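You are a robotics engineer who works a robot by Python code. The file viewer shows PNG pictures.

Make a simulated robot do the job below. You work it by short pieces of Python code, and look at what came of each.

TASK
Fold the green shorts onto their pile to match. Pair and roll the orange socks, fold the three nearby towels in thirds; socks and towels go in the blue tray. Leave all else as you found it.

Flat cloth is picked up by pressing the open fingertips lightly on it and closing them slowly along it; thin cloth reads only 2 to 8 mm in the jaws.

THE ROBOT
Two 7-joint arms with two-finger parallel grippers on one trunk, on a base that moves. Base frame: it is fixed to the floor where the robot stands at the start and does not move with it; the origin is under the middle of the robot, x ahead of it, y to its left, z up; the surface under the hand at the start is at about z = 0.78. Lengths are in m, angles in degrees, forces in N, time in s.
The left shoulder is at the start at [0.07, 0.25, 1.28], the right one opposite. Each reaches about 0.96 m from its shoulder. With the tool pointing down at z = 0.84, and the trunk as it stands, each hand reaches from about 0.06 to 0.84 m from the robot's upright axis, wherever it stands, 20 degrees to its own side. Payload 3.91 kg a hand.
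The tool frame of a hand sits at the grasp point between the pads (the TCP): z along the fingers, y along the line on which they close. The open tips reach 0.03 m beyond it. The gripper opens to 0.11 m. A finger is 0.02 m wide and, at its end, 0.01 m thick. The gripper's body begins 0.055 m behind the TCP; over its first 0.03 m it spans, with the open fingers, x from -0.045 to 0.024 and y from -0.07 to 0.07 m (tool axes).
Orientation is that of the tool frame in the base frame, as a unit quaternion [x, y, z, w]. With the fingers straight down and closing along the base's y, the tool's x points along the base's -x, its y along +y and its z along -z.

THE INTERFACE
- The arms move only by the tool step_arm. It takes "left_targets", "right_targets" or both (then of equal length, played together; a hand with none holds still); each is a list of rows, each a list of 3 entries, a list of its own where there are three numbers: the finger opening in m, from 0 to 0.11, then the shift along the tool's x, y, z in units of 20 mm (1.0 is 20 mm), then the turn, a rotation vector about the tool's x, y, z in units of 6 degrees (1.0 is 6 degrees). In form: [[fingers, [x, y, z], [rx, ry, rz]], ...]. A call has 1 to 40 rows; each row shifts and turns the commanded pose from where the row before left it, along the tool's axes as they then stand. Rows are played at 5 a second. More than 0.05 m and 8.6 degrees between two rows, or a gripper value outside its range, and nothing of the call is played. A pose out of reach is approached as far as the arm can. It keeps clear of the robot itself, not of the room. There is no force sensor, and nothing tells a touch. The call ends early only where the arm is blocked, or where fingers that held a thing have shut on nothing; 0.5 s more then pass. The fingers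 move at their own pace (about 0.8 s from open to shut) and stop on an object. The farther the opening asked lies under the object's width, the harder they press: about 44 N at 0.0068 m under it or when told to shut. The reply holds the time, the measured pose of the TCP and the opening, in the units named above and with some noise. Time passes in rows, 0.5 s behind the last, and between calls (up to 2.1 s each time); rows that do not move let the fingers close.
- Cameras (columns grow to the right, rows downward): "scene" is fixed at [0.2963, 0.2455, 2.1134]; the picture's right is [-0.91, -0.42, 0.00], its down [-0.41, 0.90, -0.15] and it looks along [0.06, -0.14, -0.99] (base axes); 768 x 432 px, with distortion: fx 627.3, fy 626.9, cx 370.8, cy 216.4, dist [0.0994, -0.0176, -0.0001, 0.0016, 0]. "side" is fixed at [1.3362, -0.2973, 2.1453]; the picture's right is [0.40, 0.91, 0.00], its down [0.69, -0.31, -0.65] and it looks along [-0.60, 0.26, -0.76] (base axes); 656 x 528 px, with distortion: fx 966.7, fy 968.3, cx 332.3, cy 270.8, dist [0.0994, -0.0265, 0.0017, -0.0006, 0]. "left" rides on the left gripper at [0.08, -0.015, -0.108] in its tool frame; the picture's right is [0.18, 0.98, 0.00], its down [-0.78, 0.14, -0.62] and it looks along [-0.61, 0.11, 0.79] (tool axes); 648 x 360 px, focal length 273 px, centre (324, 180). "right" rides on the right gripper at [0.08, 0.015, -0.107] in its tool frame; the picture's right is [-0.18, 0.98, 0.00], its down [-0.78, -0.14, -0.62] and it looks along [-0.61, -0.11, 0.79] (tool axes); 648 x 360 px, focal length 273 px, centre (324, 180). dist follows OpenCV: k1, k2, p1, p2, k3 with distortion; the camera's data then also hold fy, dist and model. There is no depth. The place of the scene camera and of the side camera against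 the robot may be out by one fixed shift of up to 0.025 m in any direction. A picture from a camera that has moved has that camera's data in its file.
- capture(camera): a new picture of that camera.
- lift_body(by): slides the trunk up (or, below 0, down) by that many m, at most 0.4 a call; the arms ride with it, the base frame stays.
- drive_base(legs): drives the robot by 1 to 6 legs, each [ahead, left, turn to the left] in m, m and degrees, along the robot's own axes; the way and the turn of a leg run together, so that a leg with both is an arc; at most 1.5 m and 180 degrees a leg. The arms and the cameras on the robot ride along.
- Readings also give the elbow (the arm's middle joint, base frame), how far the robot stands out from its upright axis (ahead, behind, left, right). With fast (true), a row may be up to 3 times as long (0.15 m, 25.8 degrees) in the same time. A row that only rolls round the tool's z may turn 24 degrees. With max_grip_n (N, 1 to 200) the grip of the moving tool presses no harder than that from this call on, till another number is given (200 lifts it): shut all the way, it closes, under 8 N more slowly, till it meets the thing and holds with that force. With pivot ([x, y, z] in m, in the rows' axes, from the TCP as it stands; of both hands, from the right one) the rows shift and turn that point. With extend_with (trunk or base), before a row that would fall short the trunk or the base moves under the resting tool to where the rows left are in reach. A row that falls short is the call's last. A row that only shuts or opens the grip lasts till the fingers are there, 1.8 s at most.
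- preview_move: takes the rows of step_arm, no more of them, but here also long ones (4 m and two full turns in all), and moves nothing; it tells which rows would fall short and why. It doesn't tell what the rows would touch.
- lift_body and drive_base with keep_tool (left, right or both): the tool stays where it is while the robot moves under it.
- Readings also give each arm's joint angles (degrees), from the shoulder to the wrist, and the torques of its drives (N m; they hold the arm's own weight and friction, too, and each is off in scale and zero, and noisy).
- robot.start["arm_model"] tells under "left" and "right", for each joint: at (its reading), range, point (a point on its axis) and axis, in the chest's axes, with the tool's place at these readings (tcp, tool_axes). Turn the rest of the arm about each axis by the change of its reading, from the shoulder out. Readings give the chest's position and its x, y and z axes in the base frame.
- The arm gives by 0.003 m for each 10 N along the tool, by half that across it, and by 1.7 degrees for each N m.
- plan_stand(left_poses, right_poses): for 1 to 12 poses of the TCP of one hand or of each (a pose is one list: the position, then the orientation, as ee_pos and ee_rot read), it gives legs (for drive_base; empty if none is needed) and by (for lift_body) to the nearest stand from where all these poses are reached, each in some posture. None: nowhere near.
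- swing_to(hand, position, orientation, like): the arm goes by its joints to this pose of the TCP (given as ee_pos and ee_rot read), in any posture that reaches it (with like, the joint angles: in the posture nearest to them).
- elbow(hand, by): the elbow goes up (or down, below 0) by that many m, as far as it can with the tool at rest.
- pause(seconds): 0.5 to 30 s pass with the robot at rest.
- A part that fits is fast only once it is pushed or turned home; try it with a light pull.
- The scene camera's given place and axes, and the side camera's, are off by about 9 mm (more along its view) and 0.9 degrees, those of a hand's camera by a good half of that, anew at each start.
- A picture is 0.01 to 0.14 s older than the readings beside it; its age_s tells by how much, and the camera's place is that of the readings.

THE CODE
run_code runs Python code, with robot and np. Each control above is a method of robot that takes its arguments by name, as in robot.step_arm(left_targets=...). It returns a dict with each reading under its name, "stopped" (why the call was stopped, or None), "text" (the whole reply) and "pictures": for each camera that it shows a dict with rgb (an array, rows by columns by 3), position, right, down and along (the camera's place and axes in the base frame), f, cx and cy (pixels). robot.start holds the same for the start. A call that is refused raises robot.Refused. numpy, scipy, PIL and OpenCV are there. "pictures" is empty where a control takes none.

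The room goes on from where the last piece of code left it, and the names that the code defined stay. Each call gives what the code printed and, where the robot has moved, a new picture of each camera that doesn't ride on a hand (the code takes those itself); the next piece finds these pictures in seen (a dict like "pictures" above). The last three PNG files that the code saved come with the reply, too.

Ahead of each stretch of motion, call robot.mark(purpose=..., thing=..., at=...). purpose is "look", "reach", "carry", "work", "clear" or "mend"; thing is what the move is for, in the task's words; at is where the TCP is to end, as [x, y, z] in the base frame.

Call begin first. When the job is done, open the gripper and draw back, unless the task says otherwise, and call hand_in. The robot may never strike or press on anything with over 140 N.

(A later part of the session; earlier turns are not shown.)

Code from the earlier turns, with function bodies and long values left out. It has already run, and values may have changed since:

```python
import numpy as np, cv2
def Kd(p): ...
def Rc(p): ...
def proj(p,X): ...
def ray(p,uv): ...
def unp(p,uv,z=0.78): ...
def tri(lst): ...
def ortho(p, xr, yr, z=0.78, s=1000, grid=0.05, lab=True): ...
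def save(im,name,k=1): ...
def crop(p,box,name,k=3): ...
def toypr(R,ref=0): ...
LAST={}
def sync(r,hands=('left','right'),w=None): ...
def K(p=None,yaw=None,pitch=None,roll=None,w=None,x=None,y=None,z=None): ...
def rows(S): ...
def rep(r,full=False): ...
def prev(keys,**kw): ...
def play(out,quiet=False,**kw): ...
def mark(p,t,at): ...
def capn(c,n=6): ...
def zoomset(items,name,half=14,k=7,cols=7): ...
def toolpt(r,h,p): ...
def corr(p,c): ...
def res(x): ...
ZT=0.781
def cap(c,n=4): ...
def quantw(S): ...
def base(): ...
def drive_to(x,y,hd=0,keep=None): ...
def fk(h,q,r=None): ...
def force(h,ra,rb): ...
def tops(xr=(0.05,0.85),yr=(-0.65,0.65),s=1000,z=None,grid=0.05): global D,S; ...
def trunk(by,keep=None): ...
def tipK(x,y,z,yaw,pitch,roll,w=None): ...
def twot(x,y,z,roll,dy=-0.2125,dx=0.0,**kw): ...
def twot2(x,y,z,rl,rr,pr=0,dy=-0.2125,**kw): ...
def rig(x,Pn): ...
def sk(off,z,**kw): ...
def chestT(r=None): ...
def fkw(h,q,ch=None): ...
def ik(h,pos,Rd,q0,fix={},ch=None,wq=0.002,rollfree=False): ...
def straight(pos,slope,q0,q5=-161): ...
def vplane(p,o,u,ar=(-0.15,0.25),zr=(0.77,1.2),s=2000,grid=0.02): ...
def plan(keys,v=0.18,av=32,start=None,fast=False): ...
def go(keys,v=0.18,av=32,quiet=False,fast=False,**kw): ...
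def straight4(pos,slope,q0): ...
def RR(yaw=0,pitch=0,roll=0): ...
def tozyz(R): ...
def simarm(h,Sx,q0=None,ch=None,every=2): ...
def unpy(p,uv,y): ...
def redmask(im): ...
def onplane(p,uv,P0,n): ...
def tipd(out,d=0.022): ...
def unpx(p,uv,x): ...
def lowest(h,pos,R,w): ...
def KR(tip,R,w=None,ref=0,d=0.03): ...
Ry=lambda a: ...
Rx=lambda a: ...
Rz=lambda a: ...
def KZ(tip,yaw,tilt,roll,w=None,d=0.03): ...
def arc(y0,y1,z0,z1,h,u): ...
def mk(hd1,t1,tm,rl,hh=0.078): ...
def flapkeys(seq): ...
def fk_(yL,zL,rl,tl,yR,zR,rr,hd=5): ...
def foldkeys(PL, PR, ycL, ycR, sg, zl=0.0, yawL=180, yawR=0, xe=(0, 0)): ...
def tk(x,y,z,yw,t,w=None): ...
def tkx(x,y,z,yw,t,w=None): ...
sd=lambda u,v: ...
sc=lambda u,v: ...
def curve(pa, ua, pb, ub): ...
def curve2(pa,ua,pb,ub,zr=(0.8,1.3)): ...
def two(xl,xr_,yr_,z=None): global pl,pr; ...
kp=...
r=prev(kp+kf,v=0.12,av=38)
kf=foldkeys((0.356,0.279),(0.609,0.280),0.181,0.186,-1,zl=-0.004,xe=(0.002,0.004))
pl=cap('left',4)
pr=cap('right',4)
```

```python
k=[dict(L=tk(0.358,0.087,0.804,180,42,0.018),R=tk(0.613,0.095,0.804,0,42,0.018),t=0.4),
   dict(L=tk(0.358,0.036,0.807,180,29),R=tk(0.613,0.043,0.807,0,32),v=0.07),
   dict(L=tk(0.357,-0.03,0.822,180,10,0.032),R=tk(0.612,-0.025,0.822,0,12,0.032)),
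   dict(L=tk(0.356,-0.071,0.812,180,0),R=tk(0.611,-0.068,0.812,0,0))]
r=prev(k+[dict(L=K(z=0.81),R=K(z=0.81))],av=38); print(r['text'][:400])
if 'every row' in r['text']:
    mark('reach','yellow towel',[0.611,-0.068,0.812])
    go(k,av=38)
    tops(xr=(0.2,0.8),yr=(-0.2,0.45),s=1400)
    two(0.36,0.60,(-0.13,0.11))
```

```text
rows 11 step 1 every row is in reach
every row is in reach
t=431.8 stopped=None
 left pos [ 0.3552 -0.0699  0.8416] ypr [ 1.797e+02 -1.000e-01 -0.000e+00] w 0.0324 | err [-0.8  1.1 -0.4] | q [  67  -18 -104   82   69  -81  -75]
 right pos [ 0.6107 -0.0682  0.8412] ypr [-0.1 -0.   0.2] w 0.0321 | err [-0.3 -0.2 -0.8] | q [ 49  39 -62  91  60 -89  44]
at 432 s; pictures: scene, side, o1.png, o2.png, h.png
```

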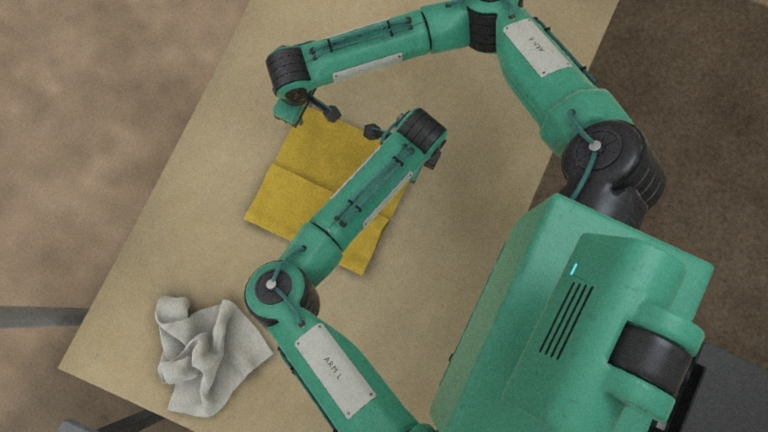

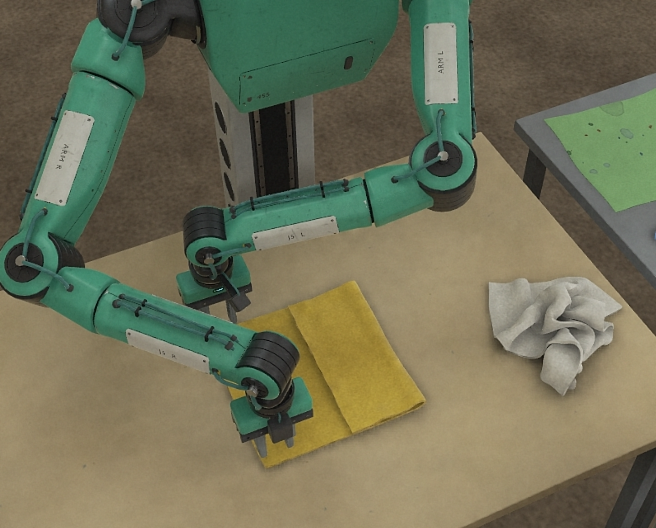

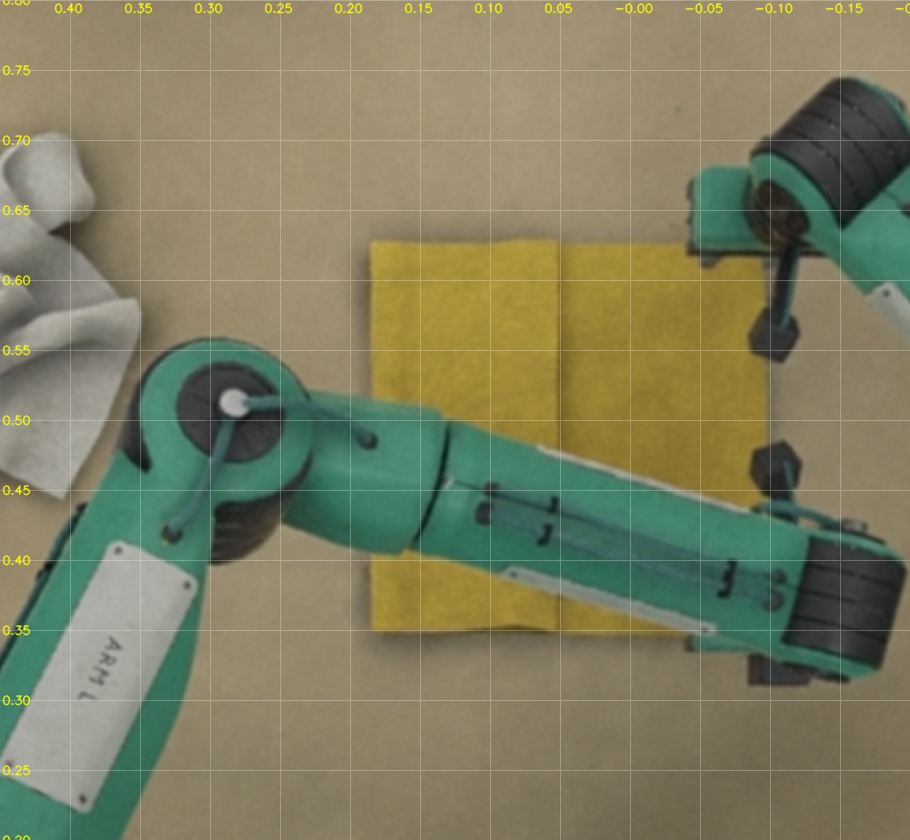

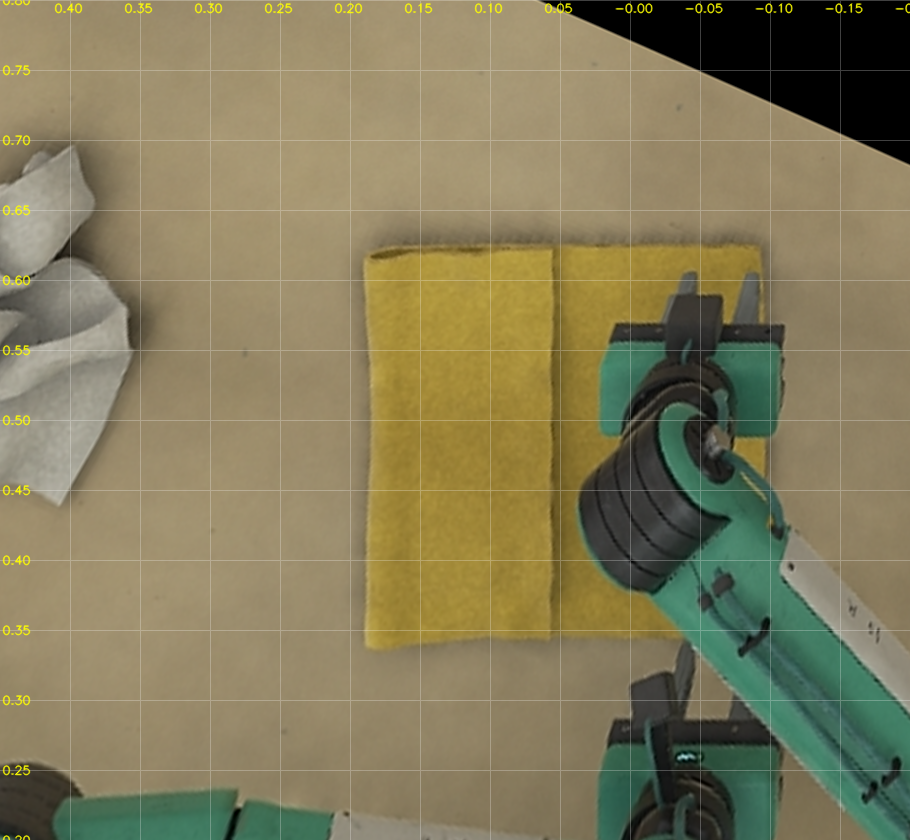

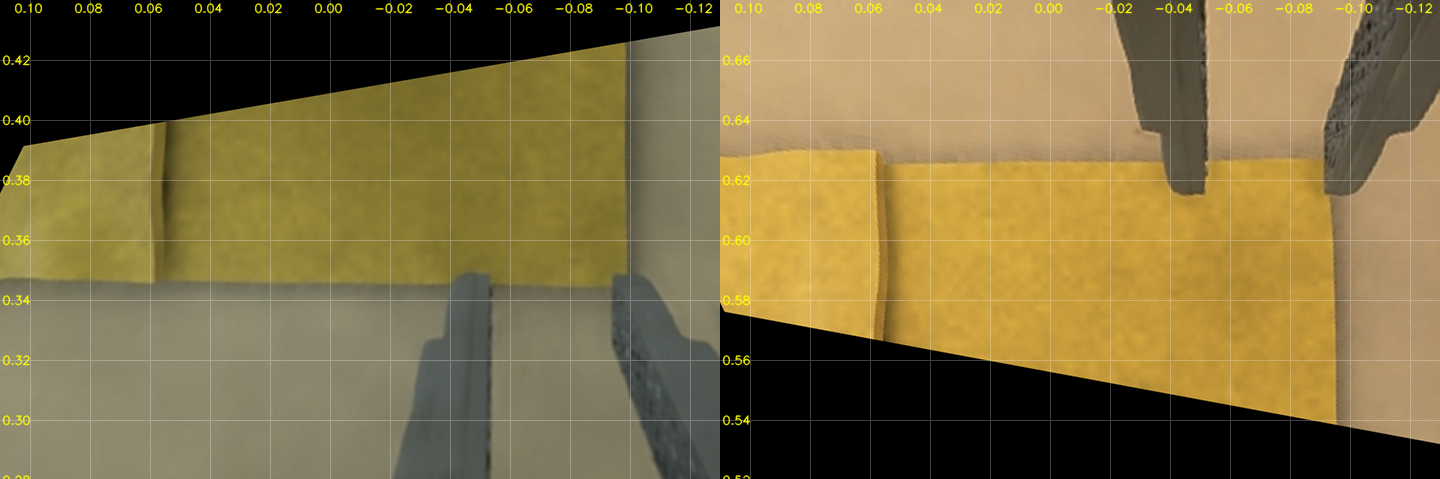

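```python
kp=[dict(L=K((0.356,-0.073,0.822)),R=K((0.615,-0.068,0.823)),v=0.1),dict(L=K(z=0.8108),R=K(z=0.812),v=0.04,stop=True),
    dict(L=K(y=-0.059,w=0.0),R=K(y=-0.054,w=0.0),t=1.4),dict(L=K(w=0.0),R=K(w=0.0),t=0.2)]
kf=foldkeys((0.356,-0.059),(0.615,-0.054),0.045,0.045,+1)
r=prev(kp+kf,v=0.12,av=38); print(r['text'][:400])
if 'every row' in r['text']:
    mark('work','yellow towel',[0.615,-0.054,0.812])
    go(kp)
    D=cap('side'); save(ortho(D,(0.2,0.8),(-0.2,0.45),z=ZT+.005,s=1400),'o2.png')
    pl=cap('left',4); pr=cap('right',4); save(np.vstack([pl['rgb'],pr['rgb']]),'h.png',1.2)
```

```text
rows 23 step 1 every row is in reach
every row is in reach
t=434.3 stopped=None
 left pos [ 0.3548 -0.0606  0.8142] ypr [180.   -0.5   0.3] w 0.0035 | err [-1.2 -1.6  3.4] | q [  65  -17 -106   82   66  -79  -75]
 right pos [ 0.6156 -0.0549  0.8154] ypr [-0.2  0.1  0.1] w 0.0000 | err [ 0.6 -0.9  3.4] | q [ 48  37 -63  87  58 -87  43]
at 434 s; pictures: scene, side, o2.png, h.png
```

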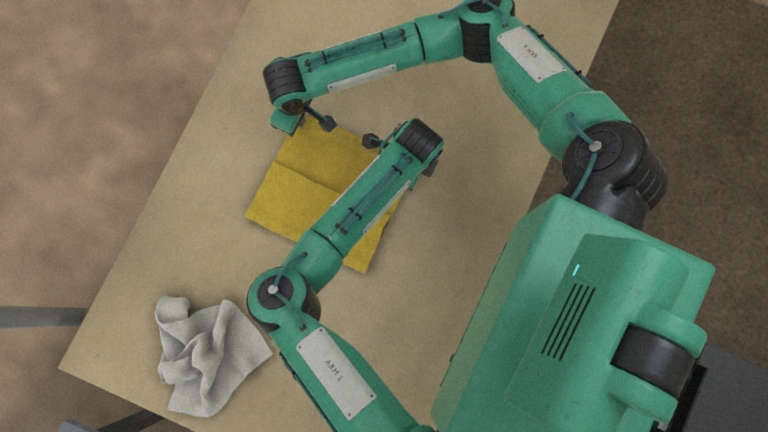

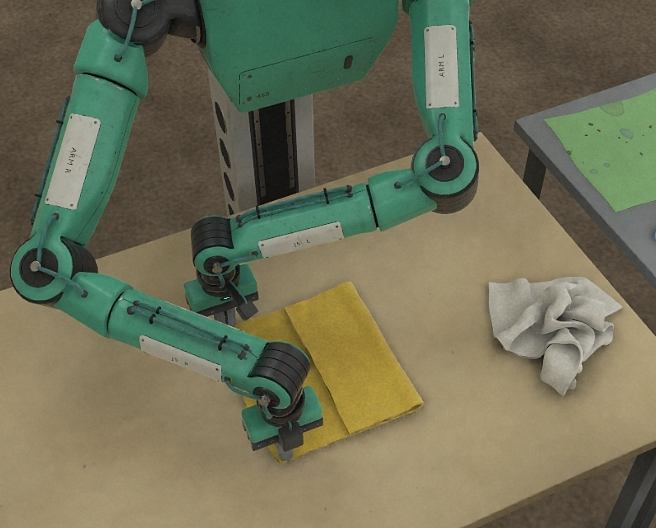

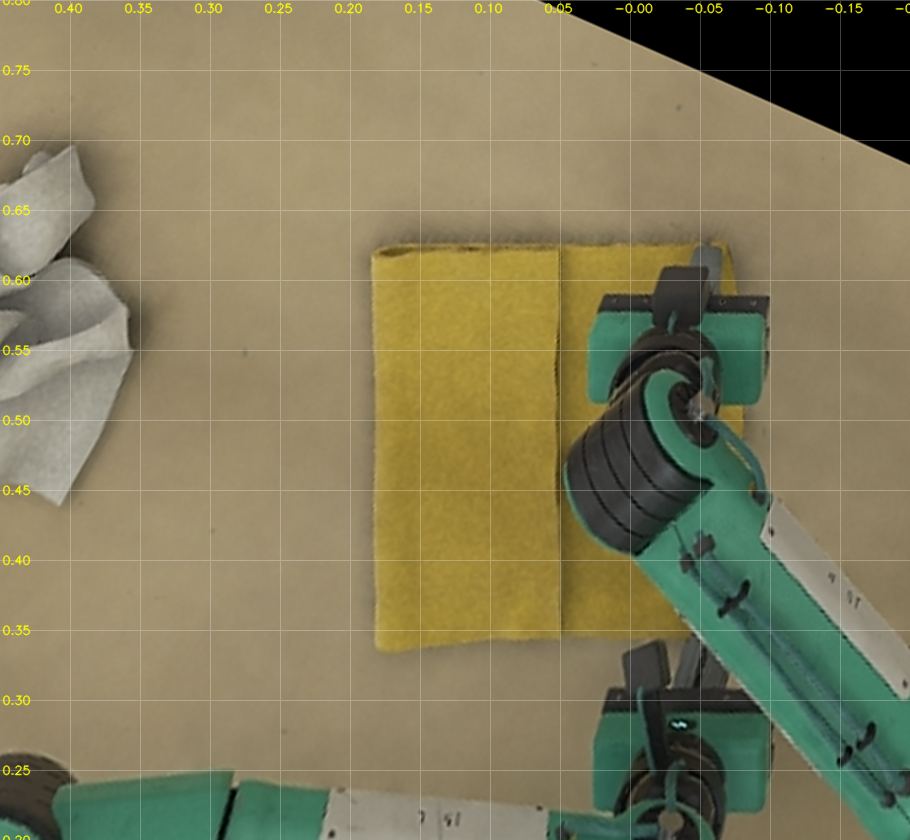

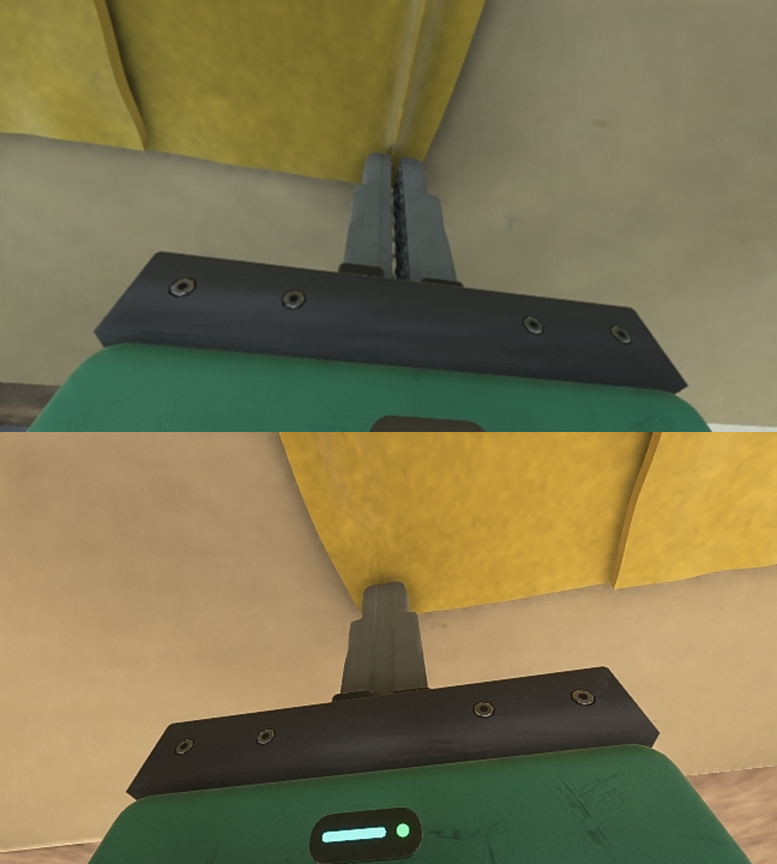

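```python
mark('mend','yellow towel',[0.613,-0.05,0.812])
go([dict(R=K(z=0.823),v=0.05),dict(R=K((0.613,-0.063,0.827),w=0.042),t=0.6)])
pr=cap('right',4); save(pr['rgb'],'c1.png',1.5); save(ortho(pr,(0.54,0.68),(-0.13,0.11),z=ZT+.004,s=4000,grid=0.02),'o1.png')
```

```text
t=435.8 stopped=None
 left pos [ 0.3549 -0.0604  0.8142] ypr [180.   -0.3   0.2] w 0.0035 | err [-1.1 -1.4  3.4] | q [  65  -17 -106   82   66  -79  -75]
 right pos [ 0.6131 -0.0629  0.826 ] ypr [-0.1 -0.1  0.3] w 0.0422 | err [ 0.1  0.1 -1. ] | q [ 49  38 -64  89  59 -88  44]
at 436 s; pictures: scene, side, c1.png, o1.png
```

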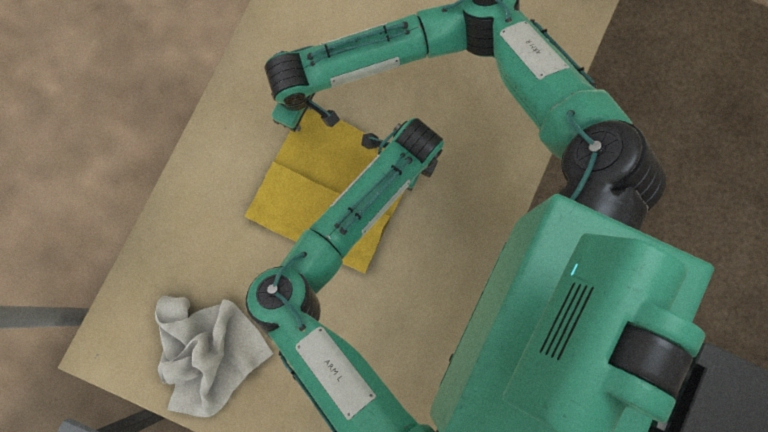

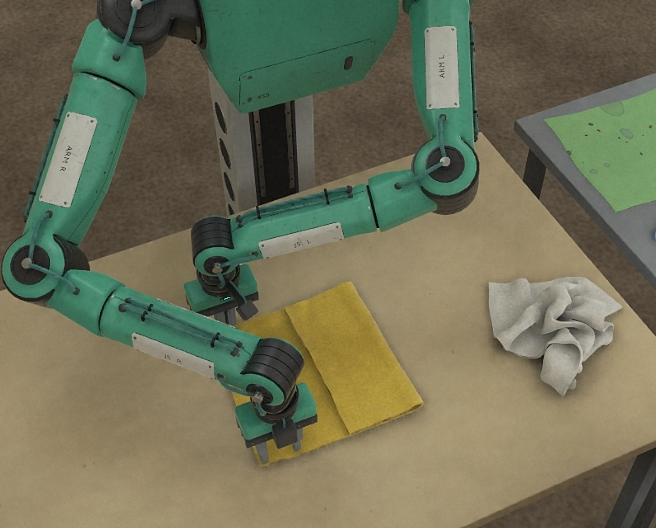

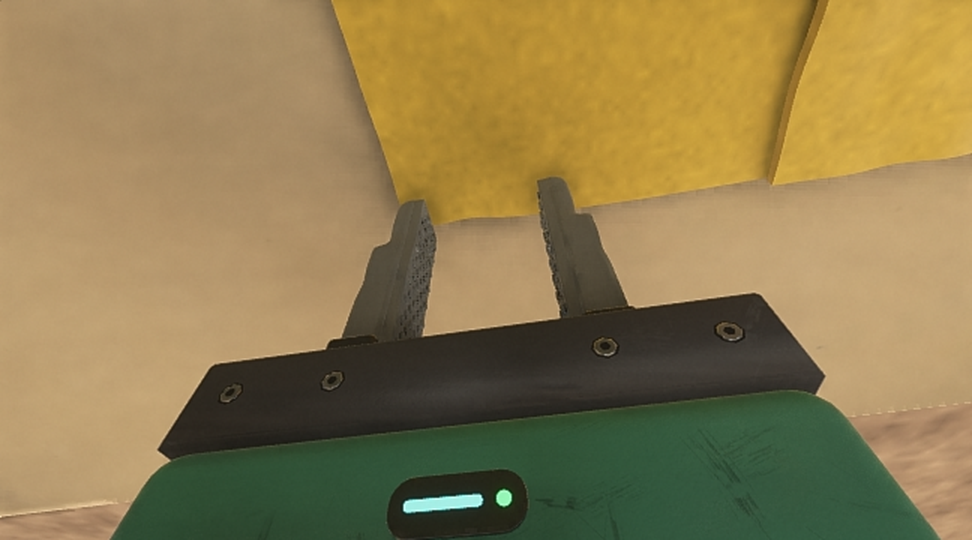

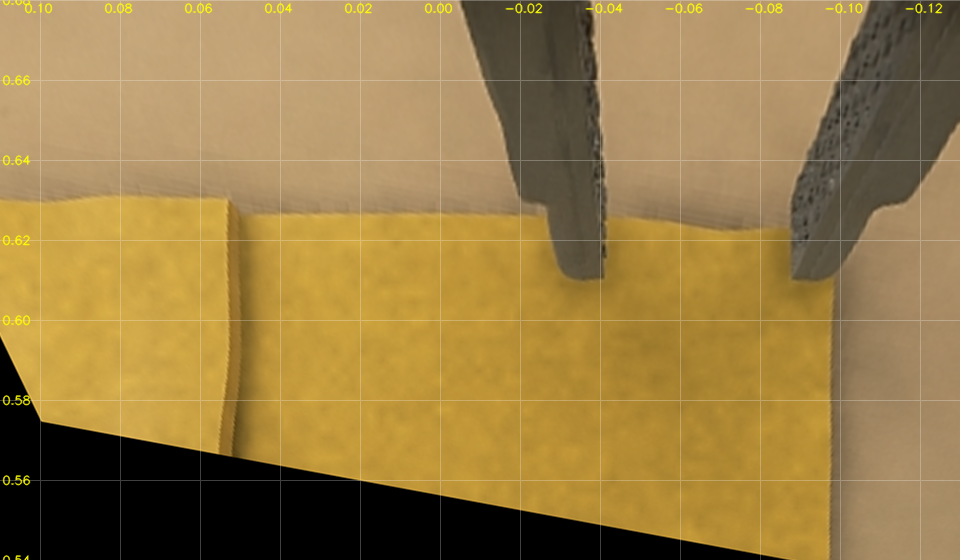

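```python
go([dict(R=K((0.611,-0.067,0.8122)),v=0.04,stop=True),dict(R=K(y=-0.054,w=0.0),t=1.6),dict(R=K(w=0.0),t=0.2)])
D=cap('side'); save(ortho(D,(0.2,0.8),(-0.2,0.45),z=ZT+.005,s=1400),'o2.png')
pl=cap('left',4); pr=cap('right',4); save(np.vstack([pl['rgb'],pr['rgb']]),'h.png',1.2)
```

```text
t=438.2 stopped=None
 left pos [ 0.3548 -0.0601  0.8143] ypr [ 1.8e+02 -5.0e-01  1.0e-01] w 0.0035 | err [-1.2 -1.1  3.5] | q [  65  -17 -106   82   66  -79  -75]
 right pos [ 0.6111 -0.0553  0.815 ] ypr [-0.2  0.3  0.1] w 0.0042 | err [ 0.1 -1.3  2.8] | q [ 48  37 -64  88  58 -87  44]
at 438 s; pictures: scene, side, o2.png, h.png
```

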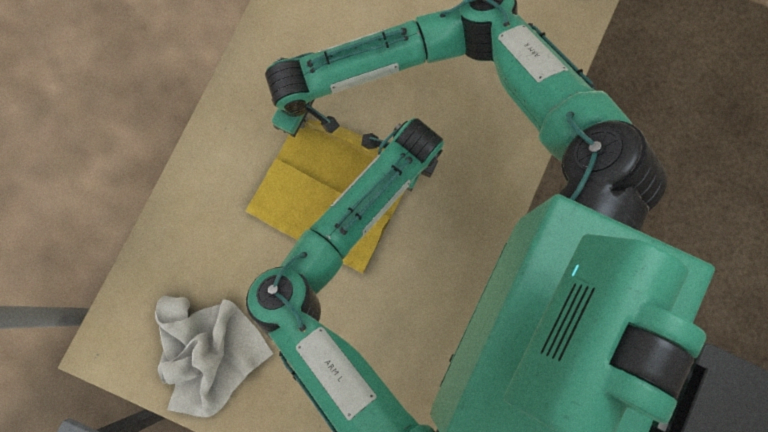

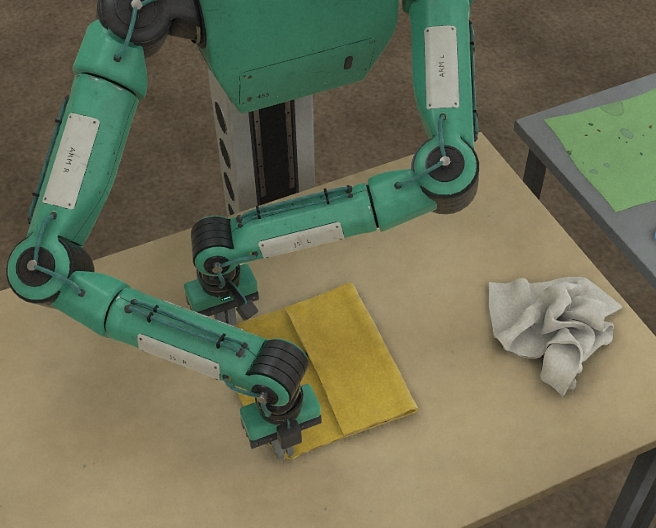

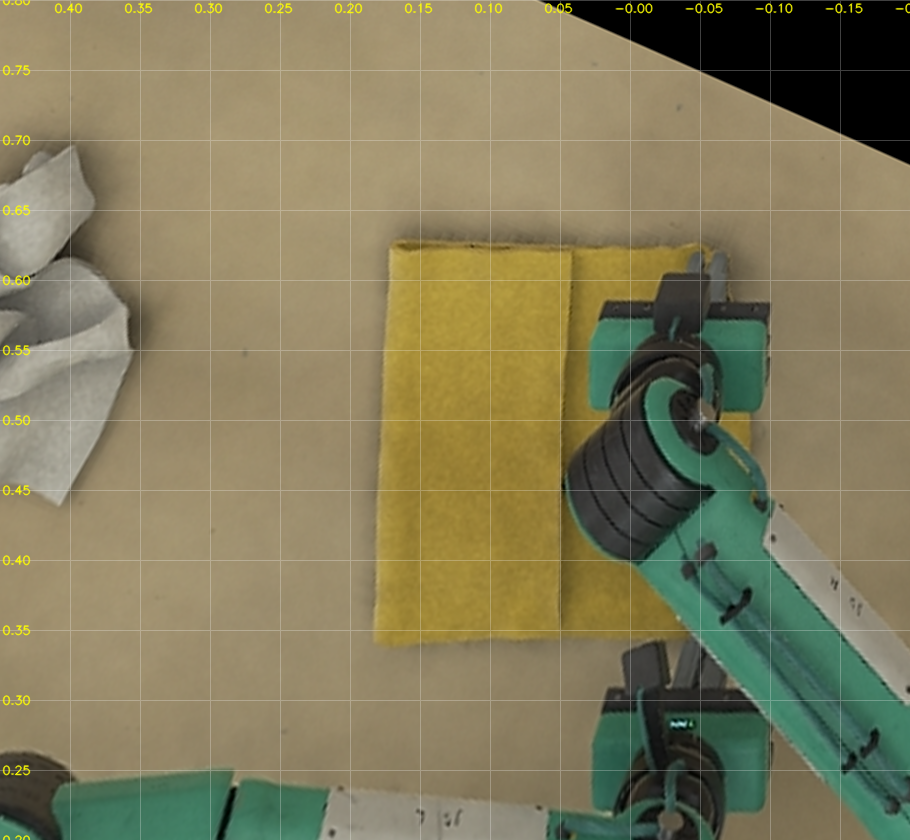

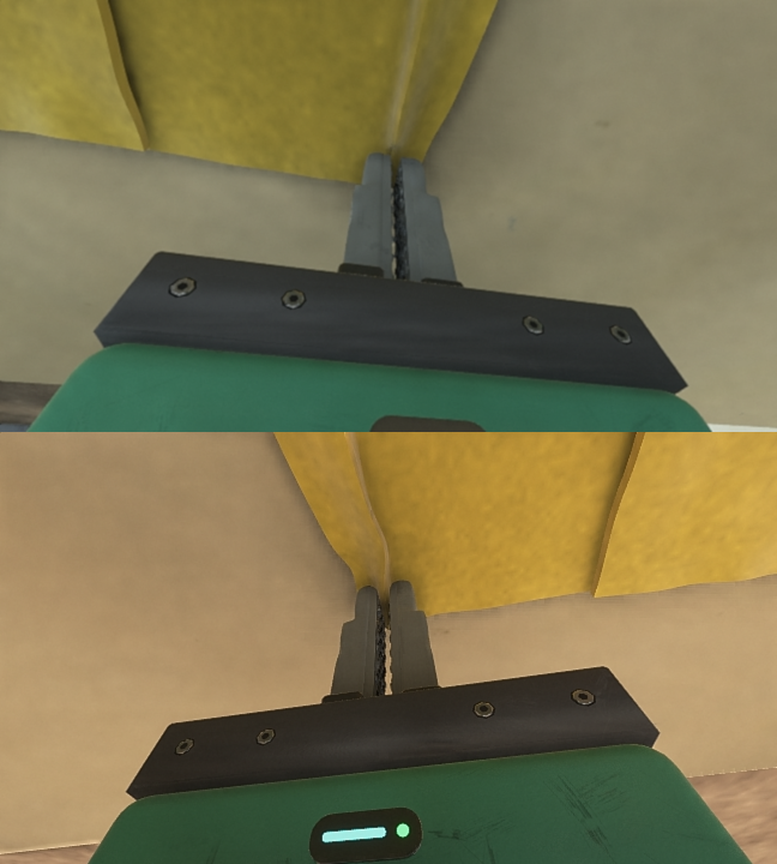

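```python
kf=foldkeys((0.355,-0.059),(0.611,-0.054),0.040,0.032,+1,xe=(0.001,0.004))
mark('work','yellow towel',[0.615,0.132,0.83])
go(kf,v=0.12,av=38)
tops(xr=(0.2,0.8),yr=(-0.2,0.45),s=1400)
pl=cap('left',4); pr=cap('right',4); save(np.vstack([pl['rgb'],pr['rgb']]),'h.png',1.2)
```

```text
t=441.6 stopped=None
 left pos [0.356  0.1525 0.8303] ypr [ 1.799e+02 -1.000e-01  4.190e+01] w 0.0030 | err [0.  0.4 0. ] | q [  57   34 -104  121   42  -37  -81]
 right pos [0.6146 0.1325 0.8302] ypr [  0.1  -0.  -41.9] w 0.0039 | err [-0.4  0.4 -0.1] | q [  71    0 -105   62   63 -107   67]
at 442 s; pictures: scene, side, o1.png, o2.png, h.png
```

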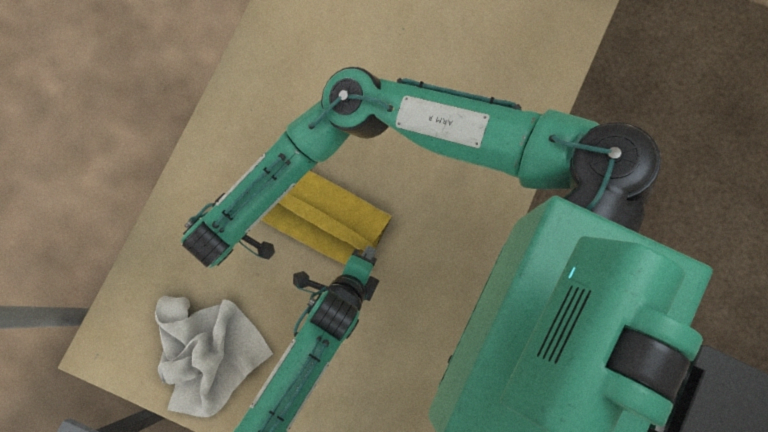

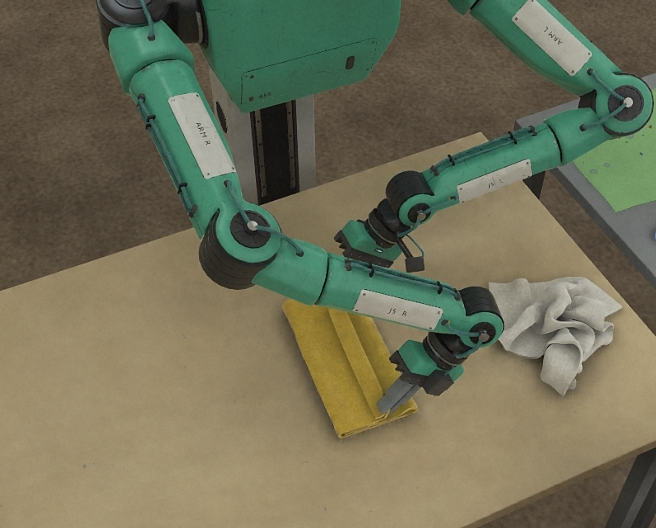

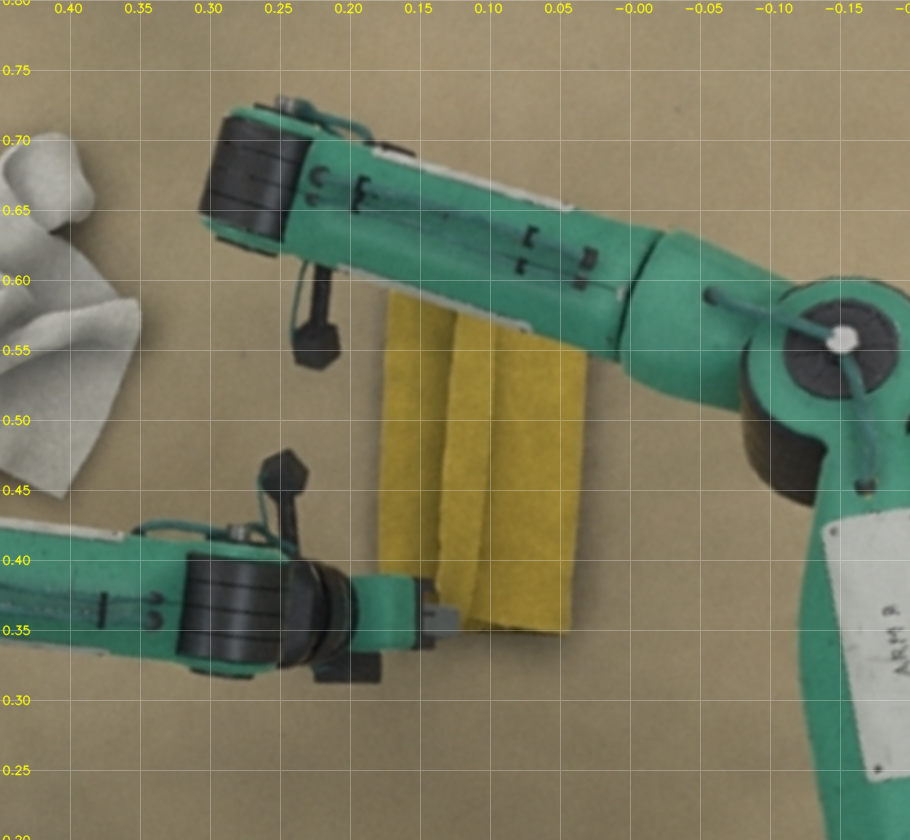

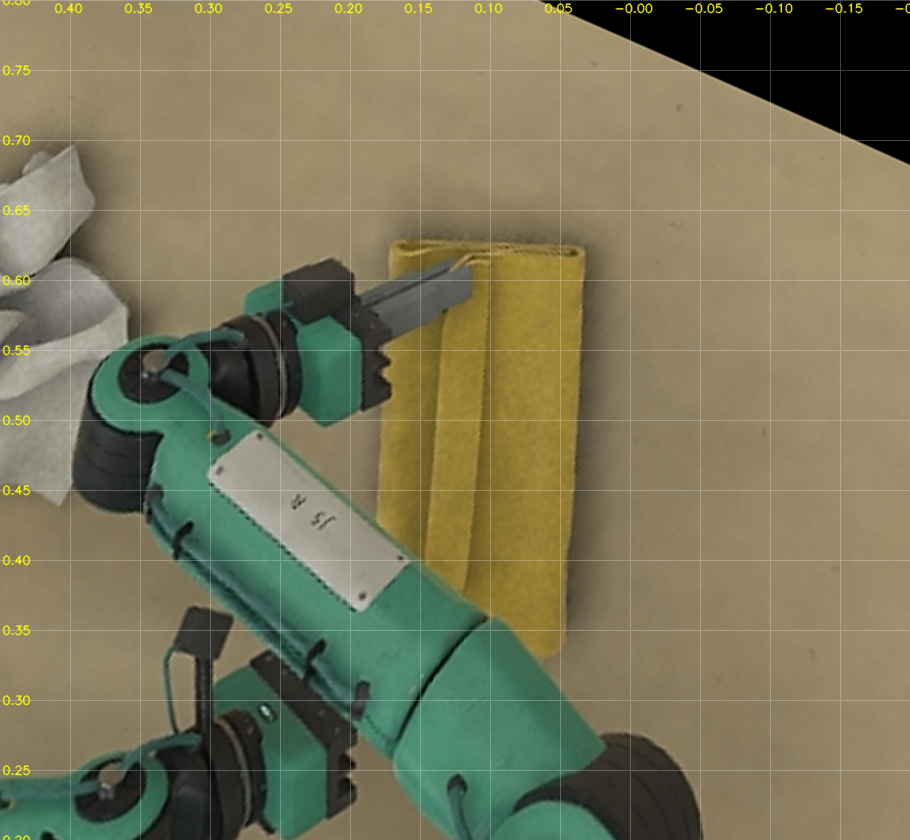

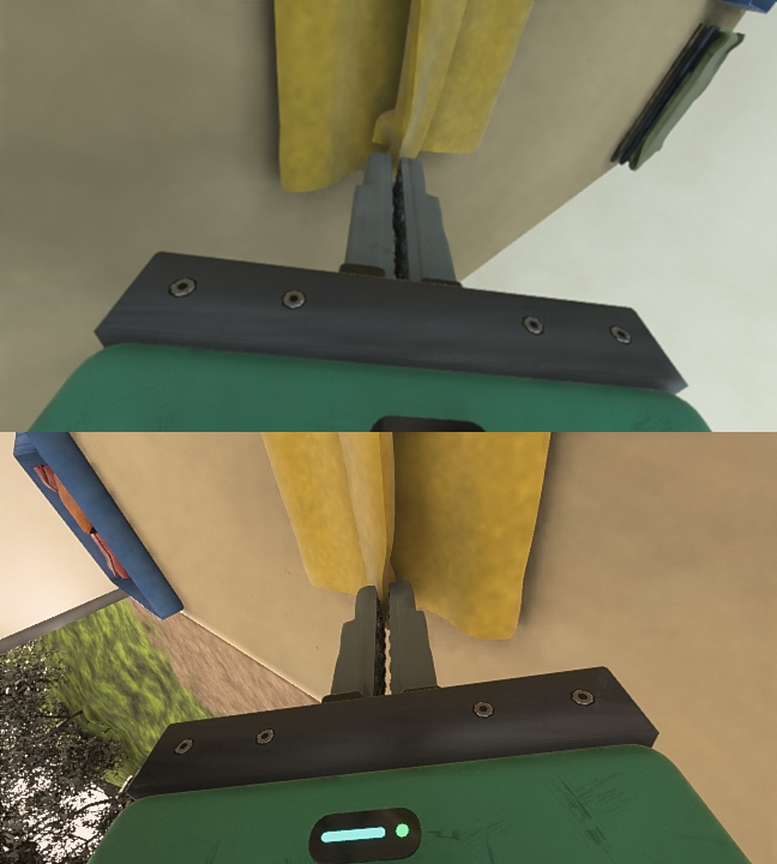

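```python
k=[dict(L=tk(0.356,0.135,0.809,180,-42,0.018),R=tk(0.615,0.115,0.809,0,-42,0.018),t=0.4),
   dict(L=tk(0.356,0.186,0.813,180,-34),R=tk(0.615,0.169,0.813,0,-28),v=0.07),
   dict(L=tk(0.362,0.186,0.845,205,-15,0.048),R=tk(0.606,0.17,0.845,25,-12,0.048)),
   dict(L=K((0.379,0.111,0.855),yaw=268,pitch=0,roll=0),R=K((0.593,0.102,0.855),yaw=88,pitch=0,roll=0))]
r=prev(k,av=38); print(r['text'][:300])
if 'every row' in r['text']:
    mark('reach','yellow towel',[0.593,0.102,0.815])
    go(k,av=38)
    tops(xr=(0.2,0.8),yr=(-0.2,0.45),s=1400)
    two(0.38,0.59,(-0.01,0.23),z=0.792)
```

```text
rows 21 step 1 every row is in reach
every row is in reach
t=447.2 stopped=None
 left pos [0.3788 0.1109 0.8547] ypr [2.679e+02 2.000e-01 0.000e+00] w 0.0479 | err [-0.2 -0.1 -0.3] | q [ 57  10 -92 110  57 -94   7]
 right pos [0.5925 0.102  0.8547] ypr [87.7  0.3 -0.2] w 0.0481 | err [-0.5  0.  -0.3] | q [ 73  25 -97  90  74 -76 -20]
at 447 s; pictures: scene, side, o1.png, o2.png, h.png
```

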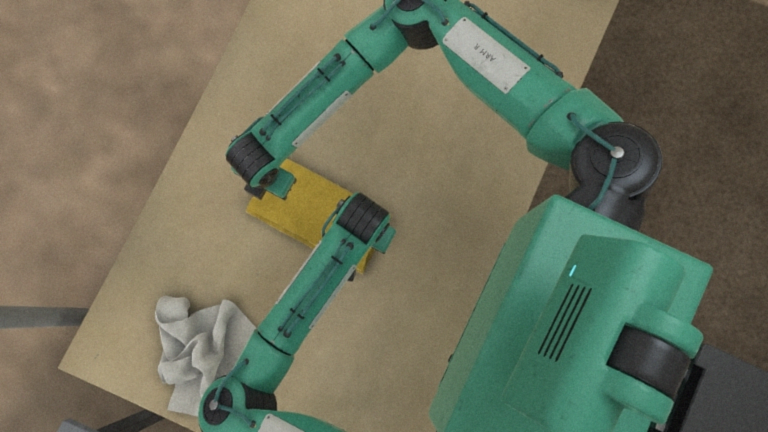

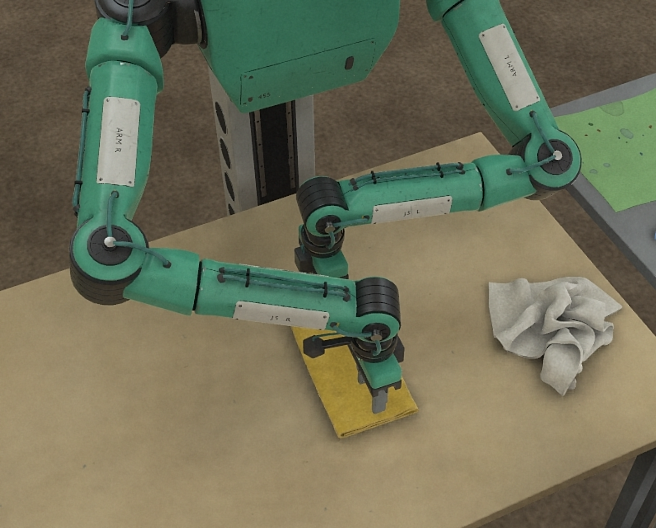

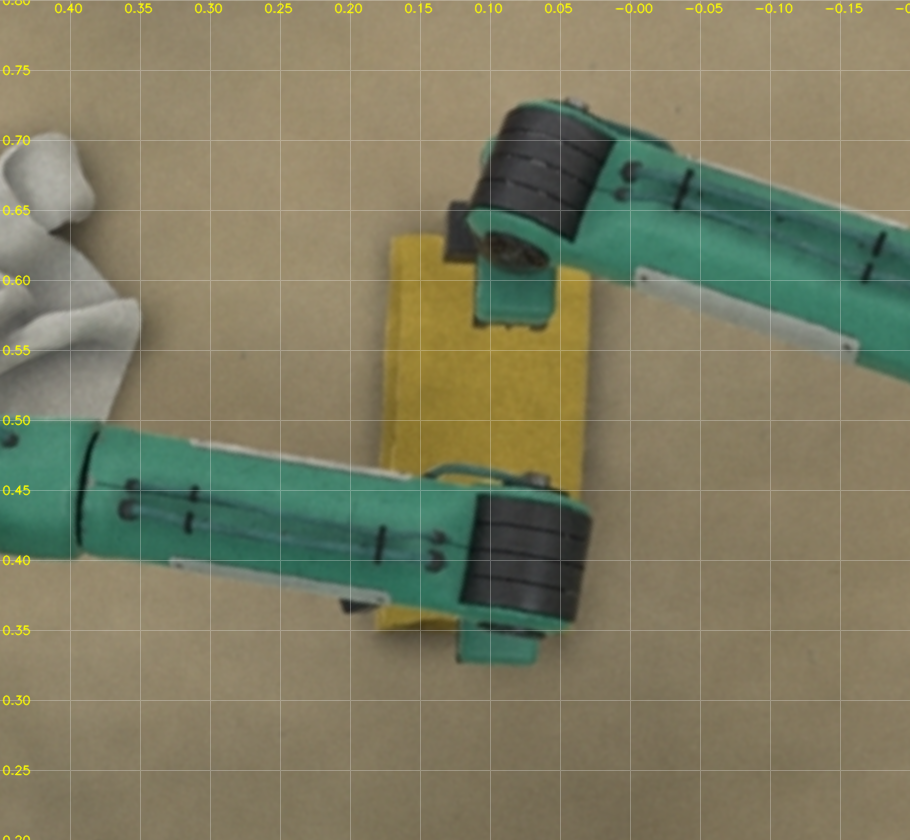

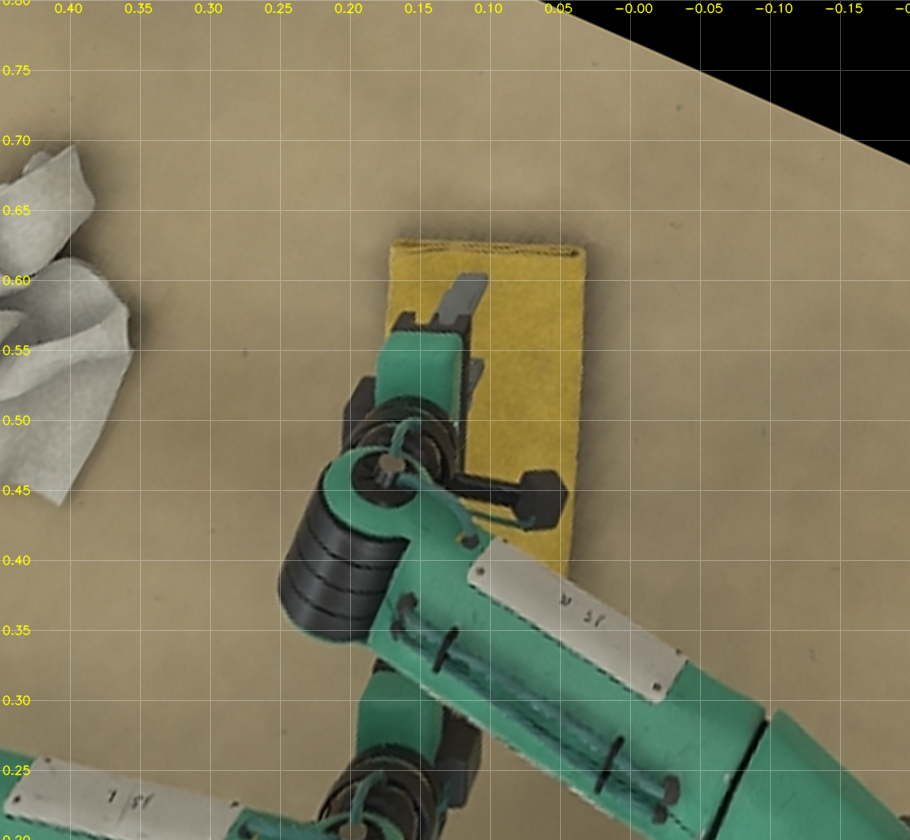

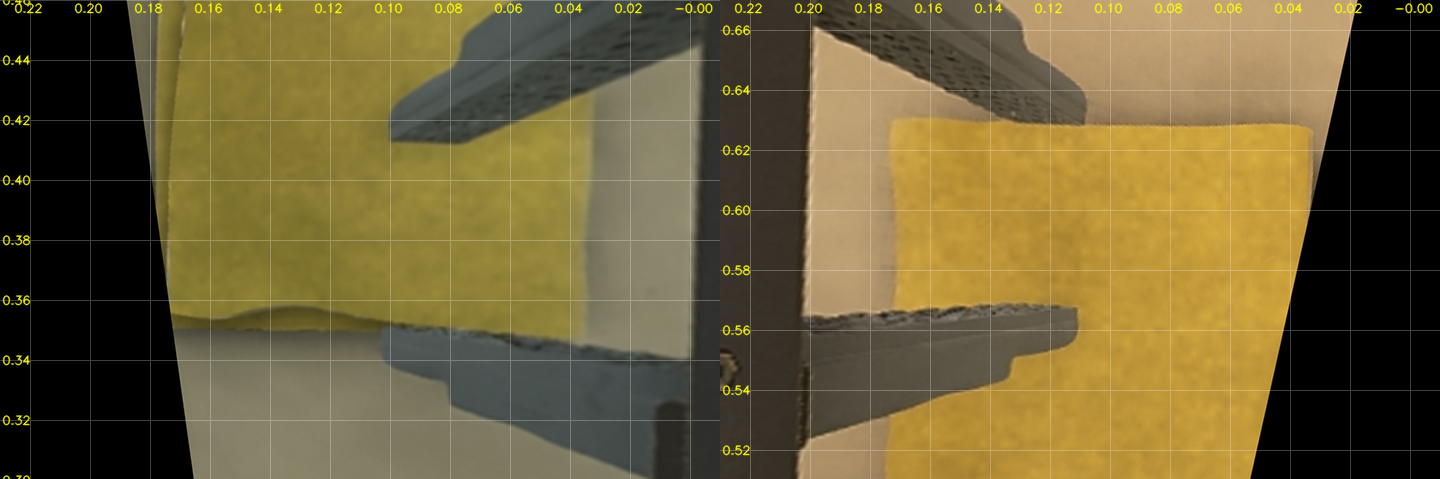

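```python
kp=[dict(L=K((0.387,0.110,0.83)),R=K((0.593,0.102,0.83)),v=0.1),dict(L=K(z=0.8145),R=K(z=0.8155),v=0.04,stop=True),
    dict(L=K(x=0.402,w=0.0),R=K(x=0.578,w=0.0),t=1.8),dict(L=K(w=0.0),R=K(w=0.0),t=0.2)]
r=prev(kp); print(r['text'][:300])
if 'every row' in r['text']:
    go(kp)
    pl=cap('left',4); pr=cap('right',4); save(np.vstack([pl['rgb'],pr['rgb']]),'h.png',1.2)
```

```text
rows 14 step 1 every row is in reach
every row is in reach
t=450.1 stopped=None
 left pos [0.4    0.1096 0.8197] ypr [267.7   0.3   0.3] w 0.0118 | err [-2.  -0.4  5.2] | q [ 56  10 -93 104  55 -90   3]
 right pos [0.5784 0.103  0.8206] ypr [87.8  0.4  0.3] w 0.0116 | err [0.4 1.  5.1] | q [ 70  25 -97  90  71 -74 -20]
at 450 s; pictures: scene, side, h.png
```

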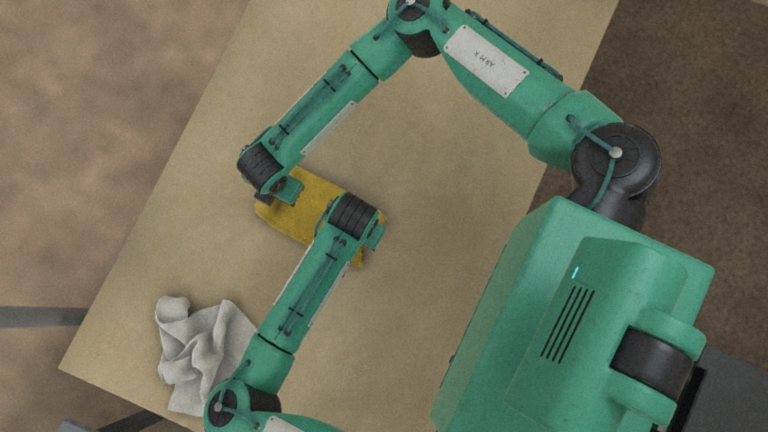

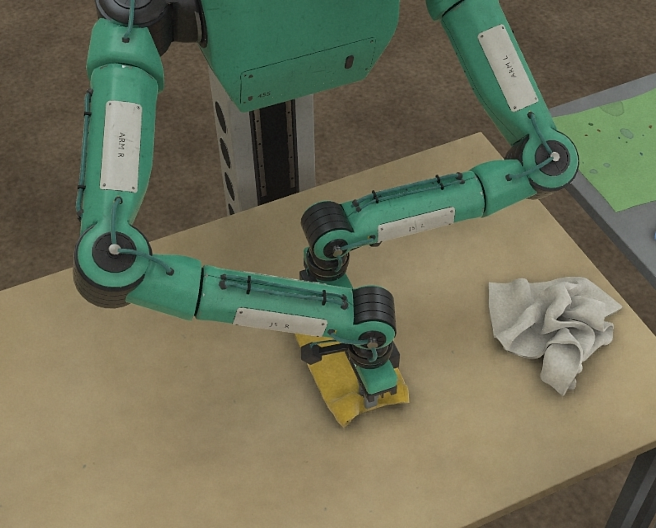

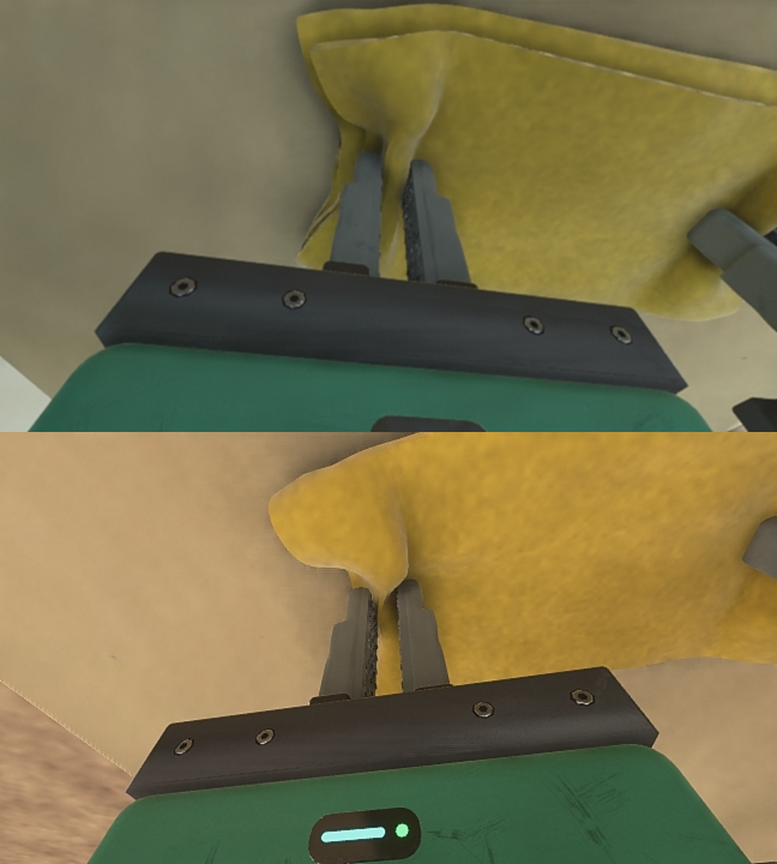

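```python
k=[dict(L=tkx(0.402,0.11,0.83,268,-3),R=tkx(0.579,0.102,0.83,88,0),v=0.08),dict(L=tkx(0.45,0.085,0.92,269,-6),R=tkx(0.628,0.083,0.92,89,-2)),dict(L=tkx(0.562,0.025,0.95,271,-6),R=tkx(0.74,0.03,0.95,91,-3))]
r=prev(k); print(r['text'][:300])
if 'every row' in r['text']:
    mark('carry','yellow towel',[0.746,-0.818,0.83])
    go(k,v=0.18)
    print(LAST['left_width'],LAST['right_width'])
    if LAST['left_width']>0.007 and LAST['right_width']>0.007:
        drive_to(0.018,-0.665)
    pl=cap('left',4); pr=cap('right',4); save(np.vstack([pl['rgb'],pr['rgb']]),'h.png',1.5)
    save(ortho(pl,(0.4,0.9),(-1.15,-0.6),z=0.80,s=1400),'o1.png'); save(ortho(pr,(0.4,0.9),(-1.15,-0.6),z=0.80,s=1400),'o2.png')
```

```text
rows 10 step 1 every row is in reach
every row is in reach
t=452.6 stopped=None
 left pos [0.559  0.0245 0.9808] ypr [2.706e+02 2.000e-01 5.800e+00] w 0.0115 | err [ 0.1 -0.5  1. ] | q [ 72  -3 -80  81  65 -96  -8]
 right pos [0.7384 0.0285 0.9796] ypr [90.9  0.4 -3.2] w 0.0113 | err [-0.  -1.5 -0.4] | q [ 83  25 -90  70  83 -83 -46]
0.0115 0.0113
base [0.0151, -0.6715, -0.3] chest [0.024, -0.6734, 1.2482] out [0.78, 0.29, 0.31, 0.47]
t=457.2 stopped=None
 left pos [ 0.5639 -0.8297  0.9797] ypr [270.7   0.3   5.9] w 0.0115 | err [0. 0. 0.] | q [ 72  -3 -80  82  64 -96  -8]
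 right pos [ 0.7434 -0.8255  0.9793] ypr [91.   0.3 -3.2] w 0.0113 | err [0. 0. 0.] | q [ 83  25 -90  70  83 -83 -45]
at 457 s; pictures: scene, side, h.png, o1.png, o2.png
```

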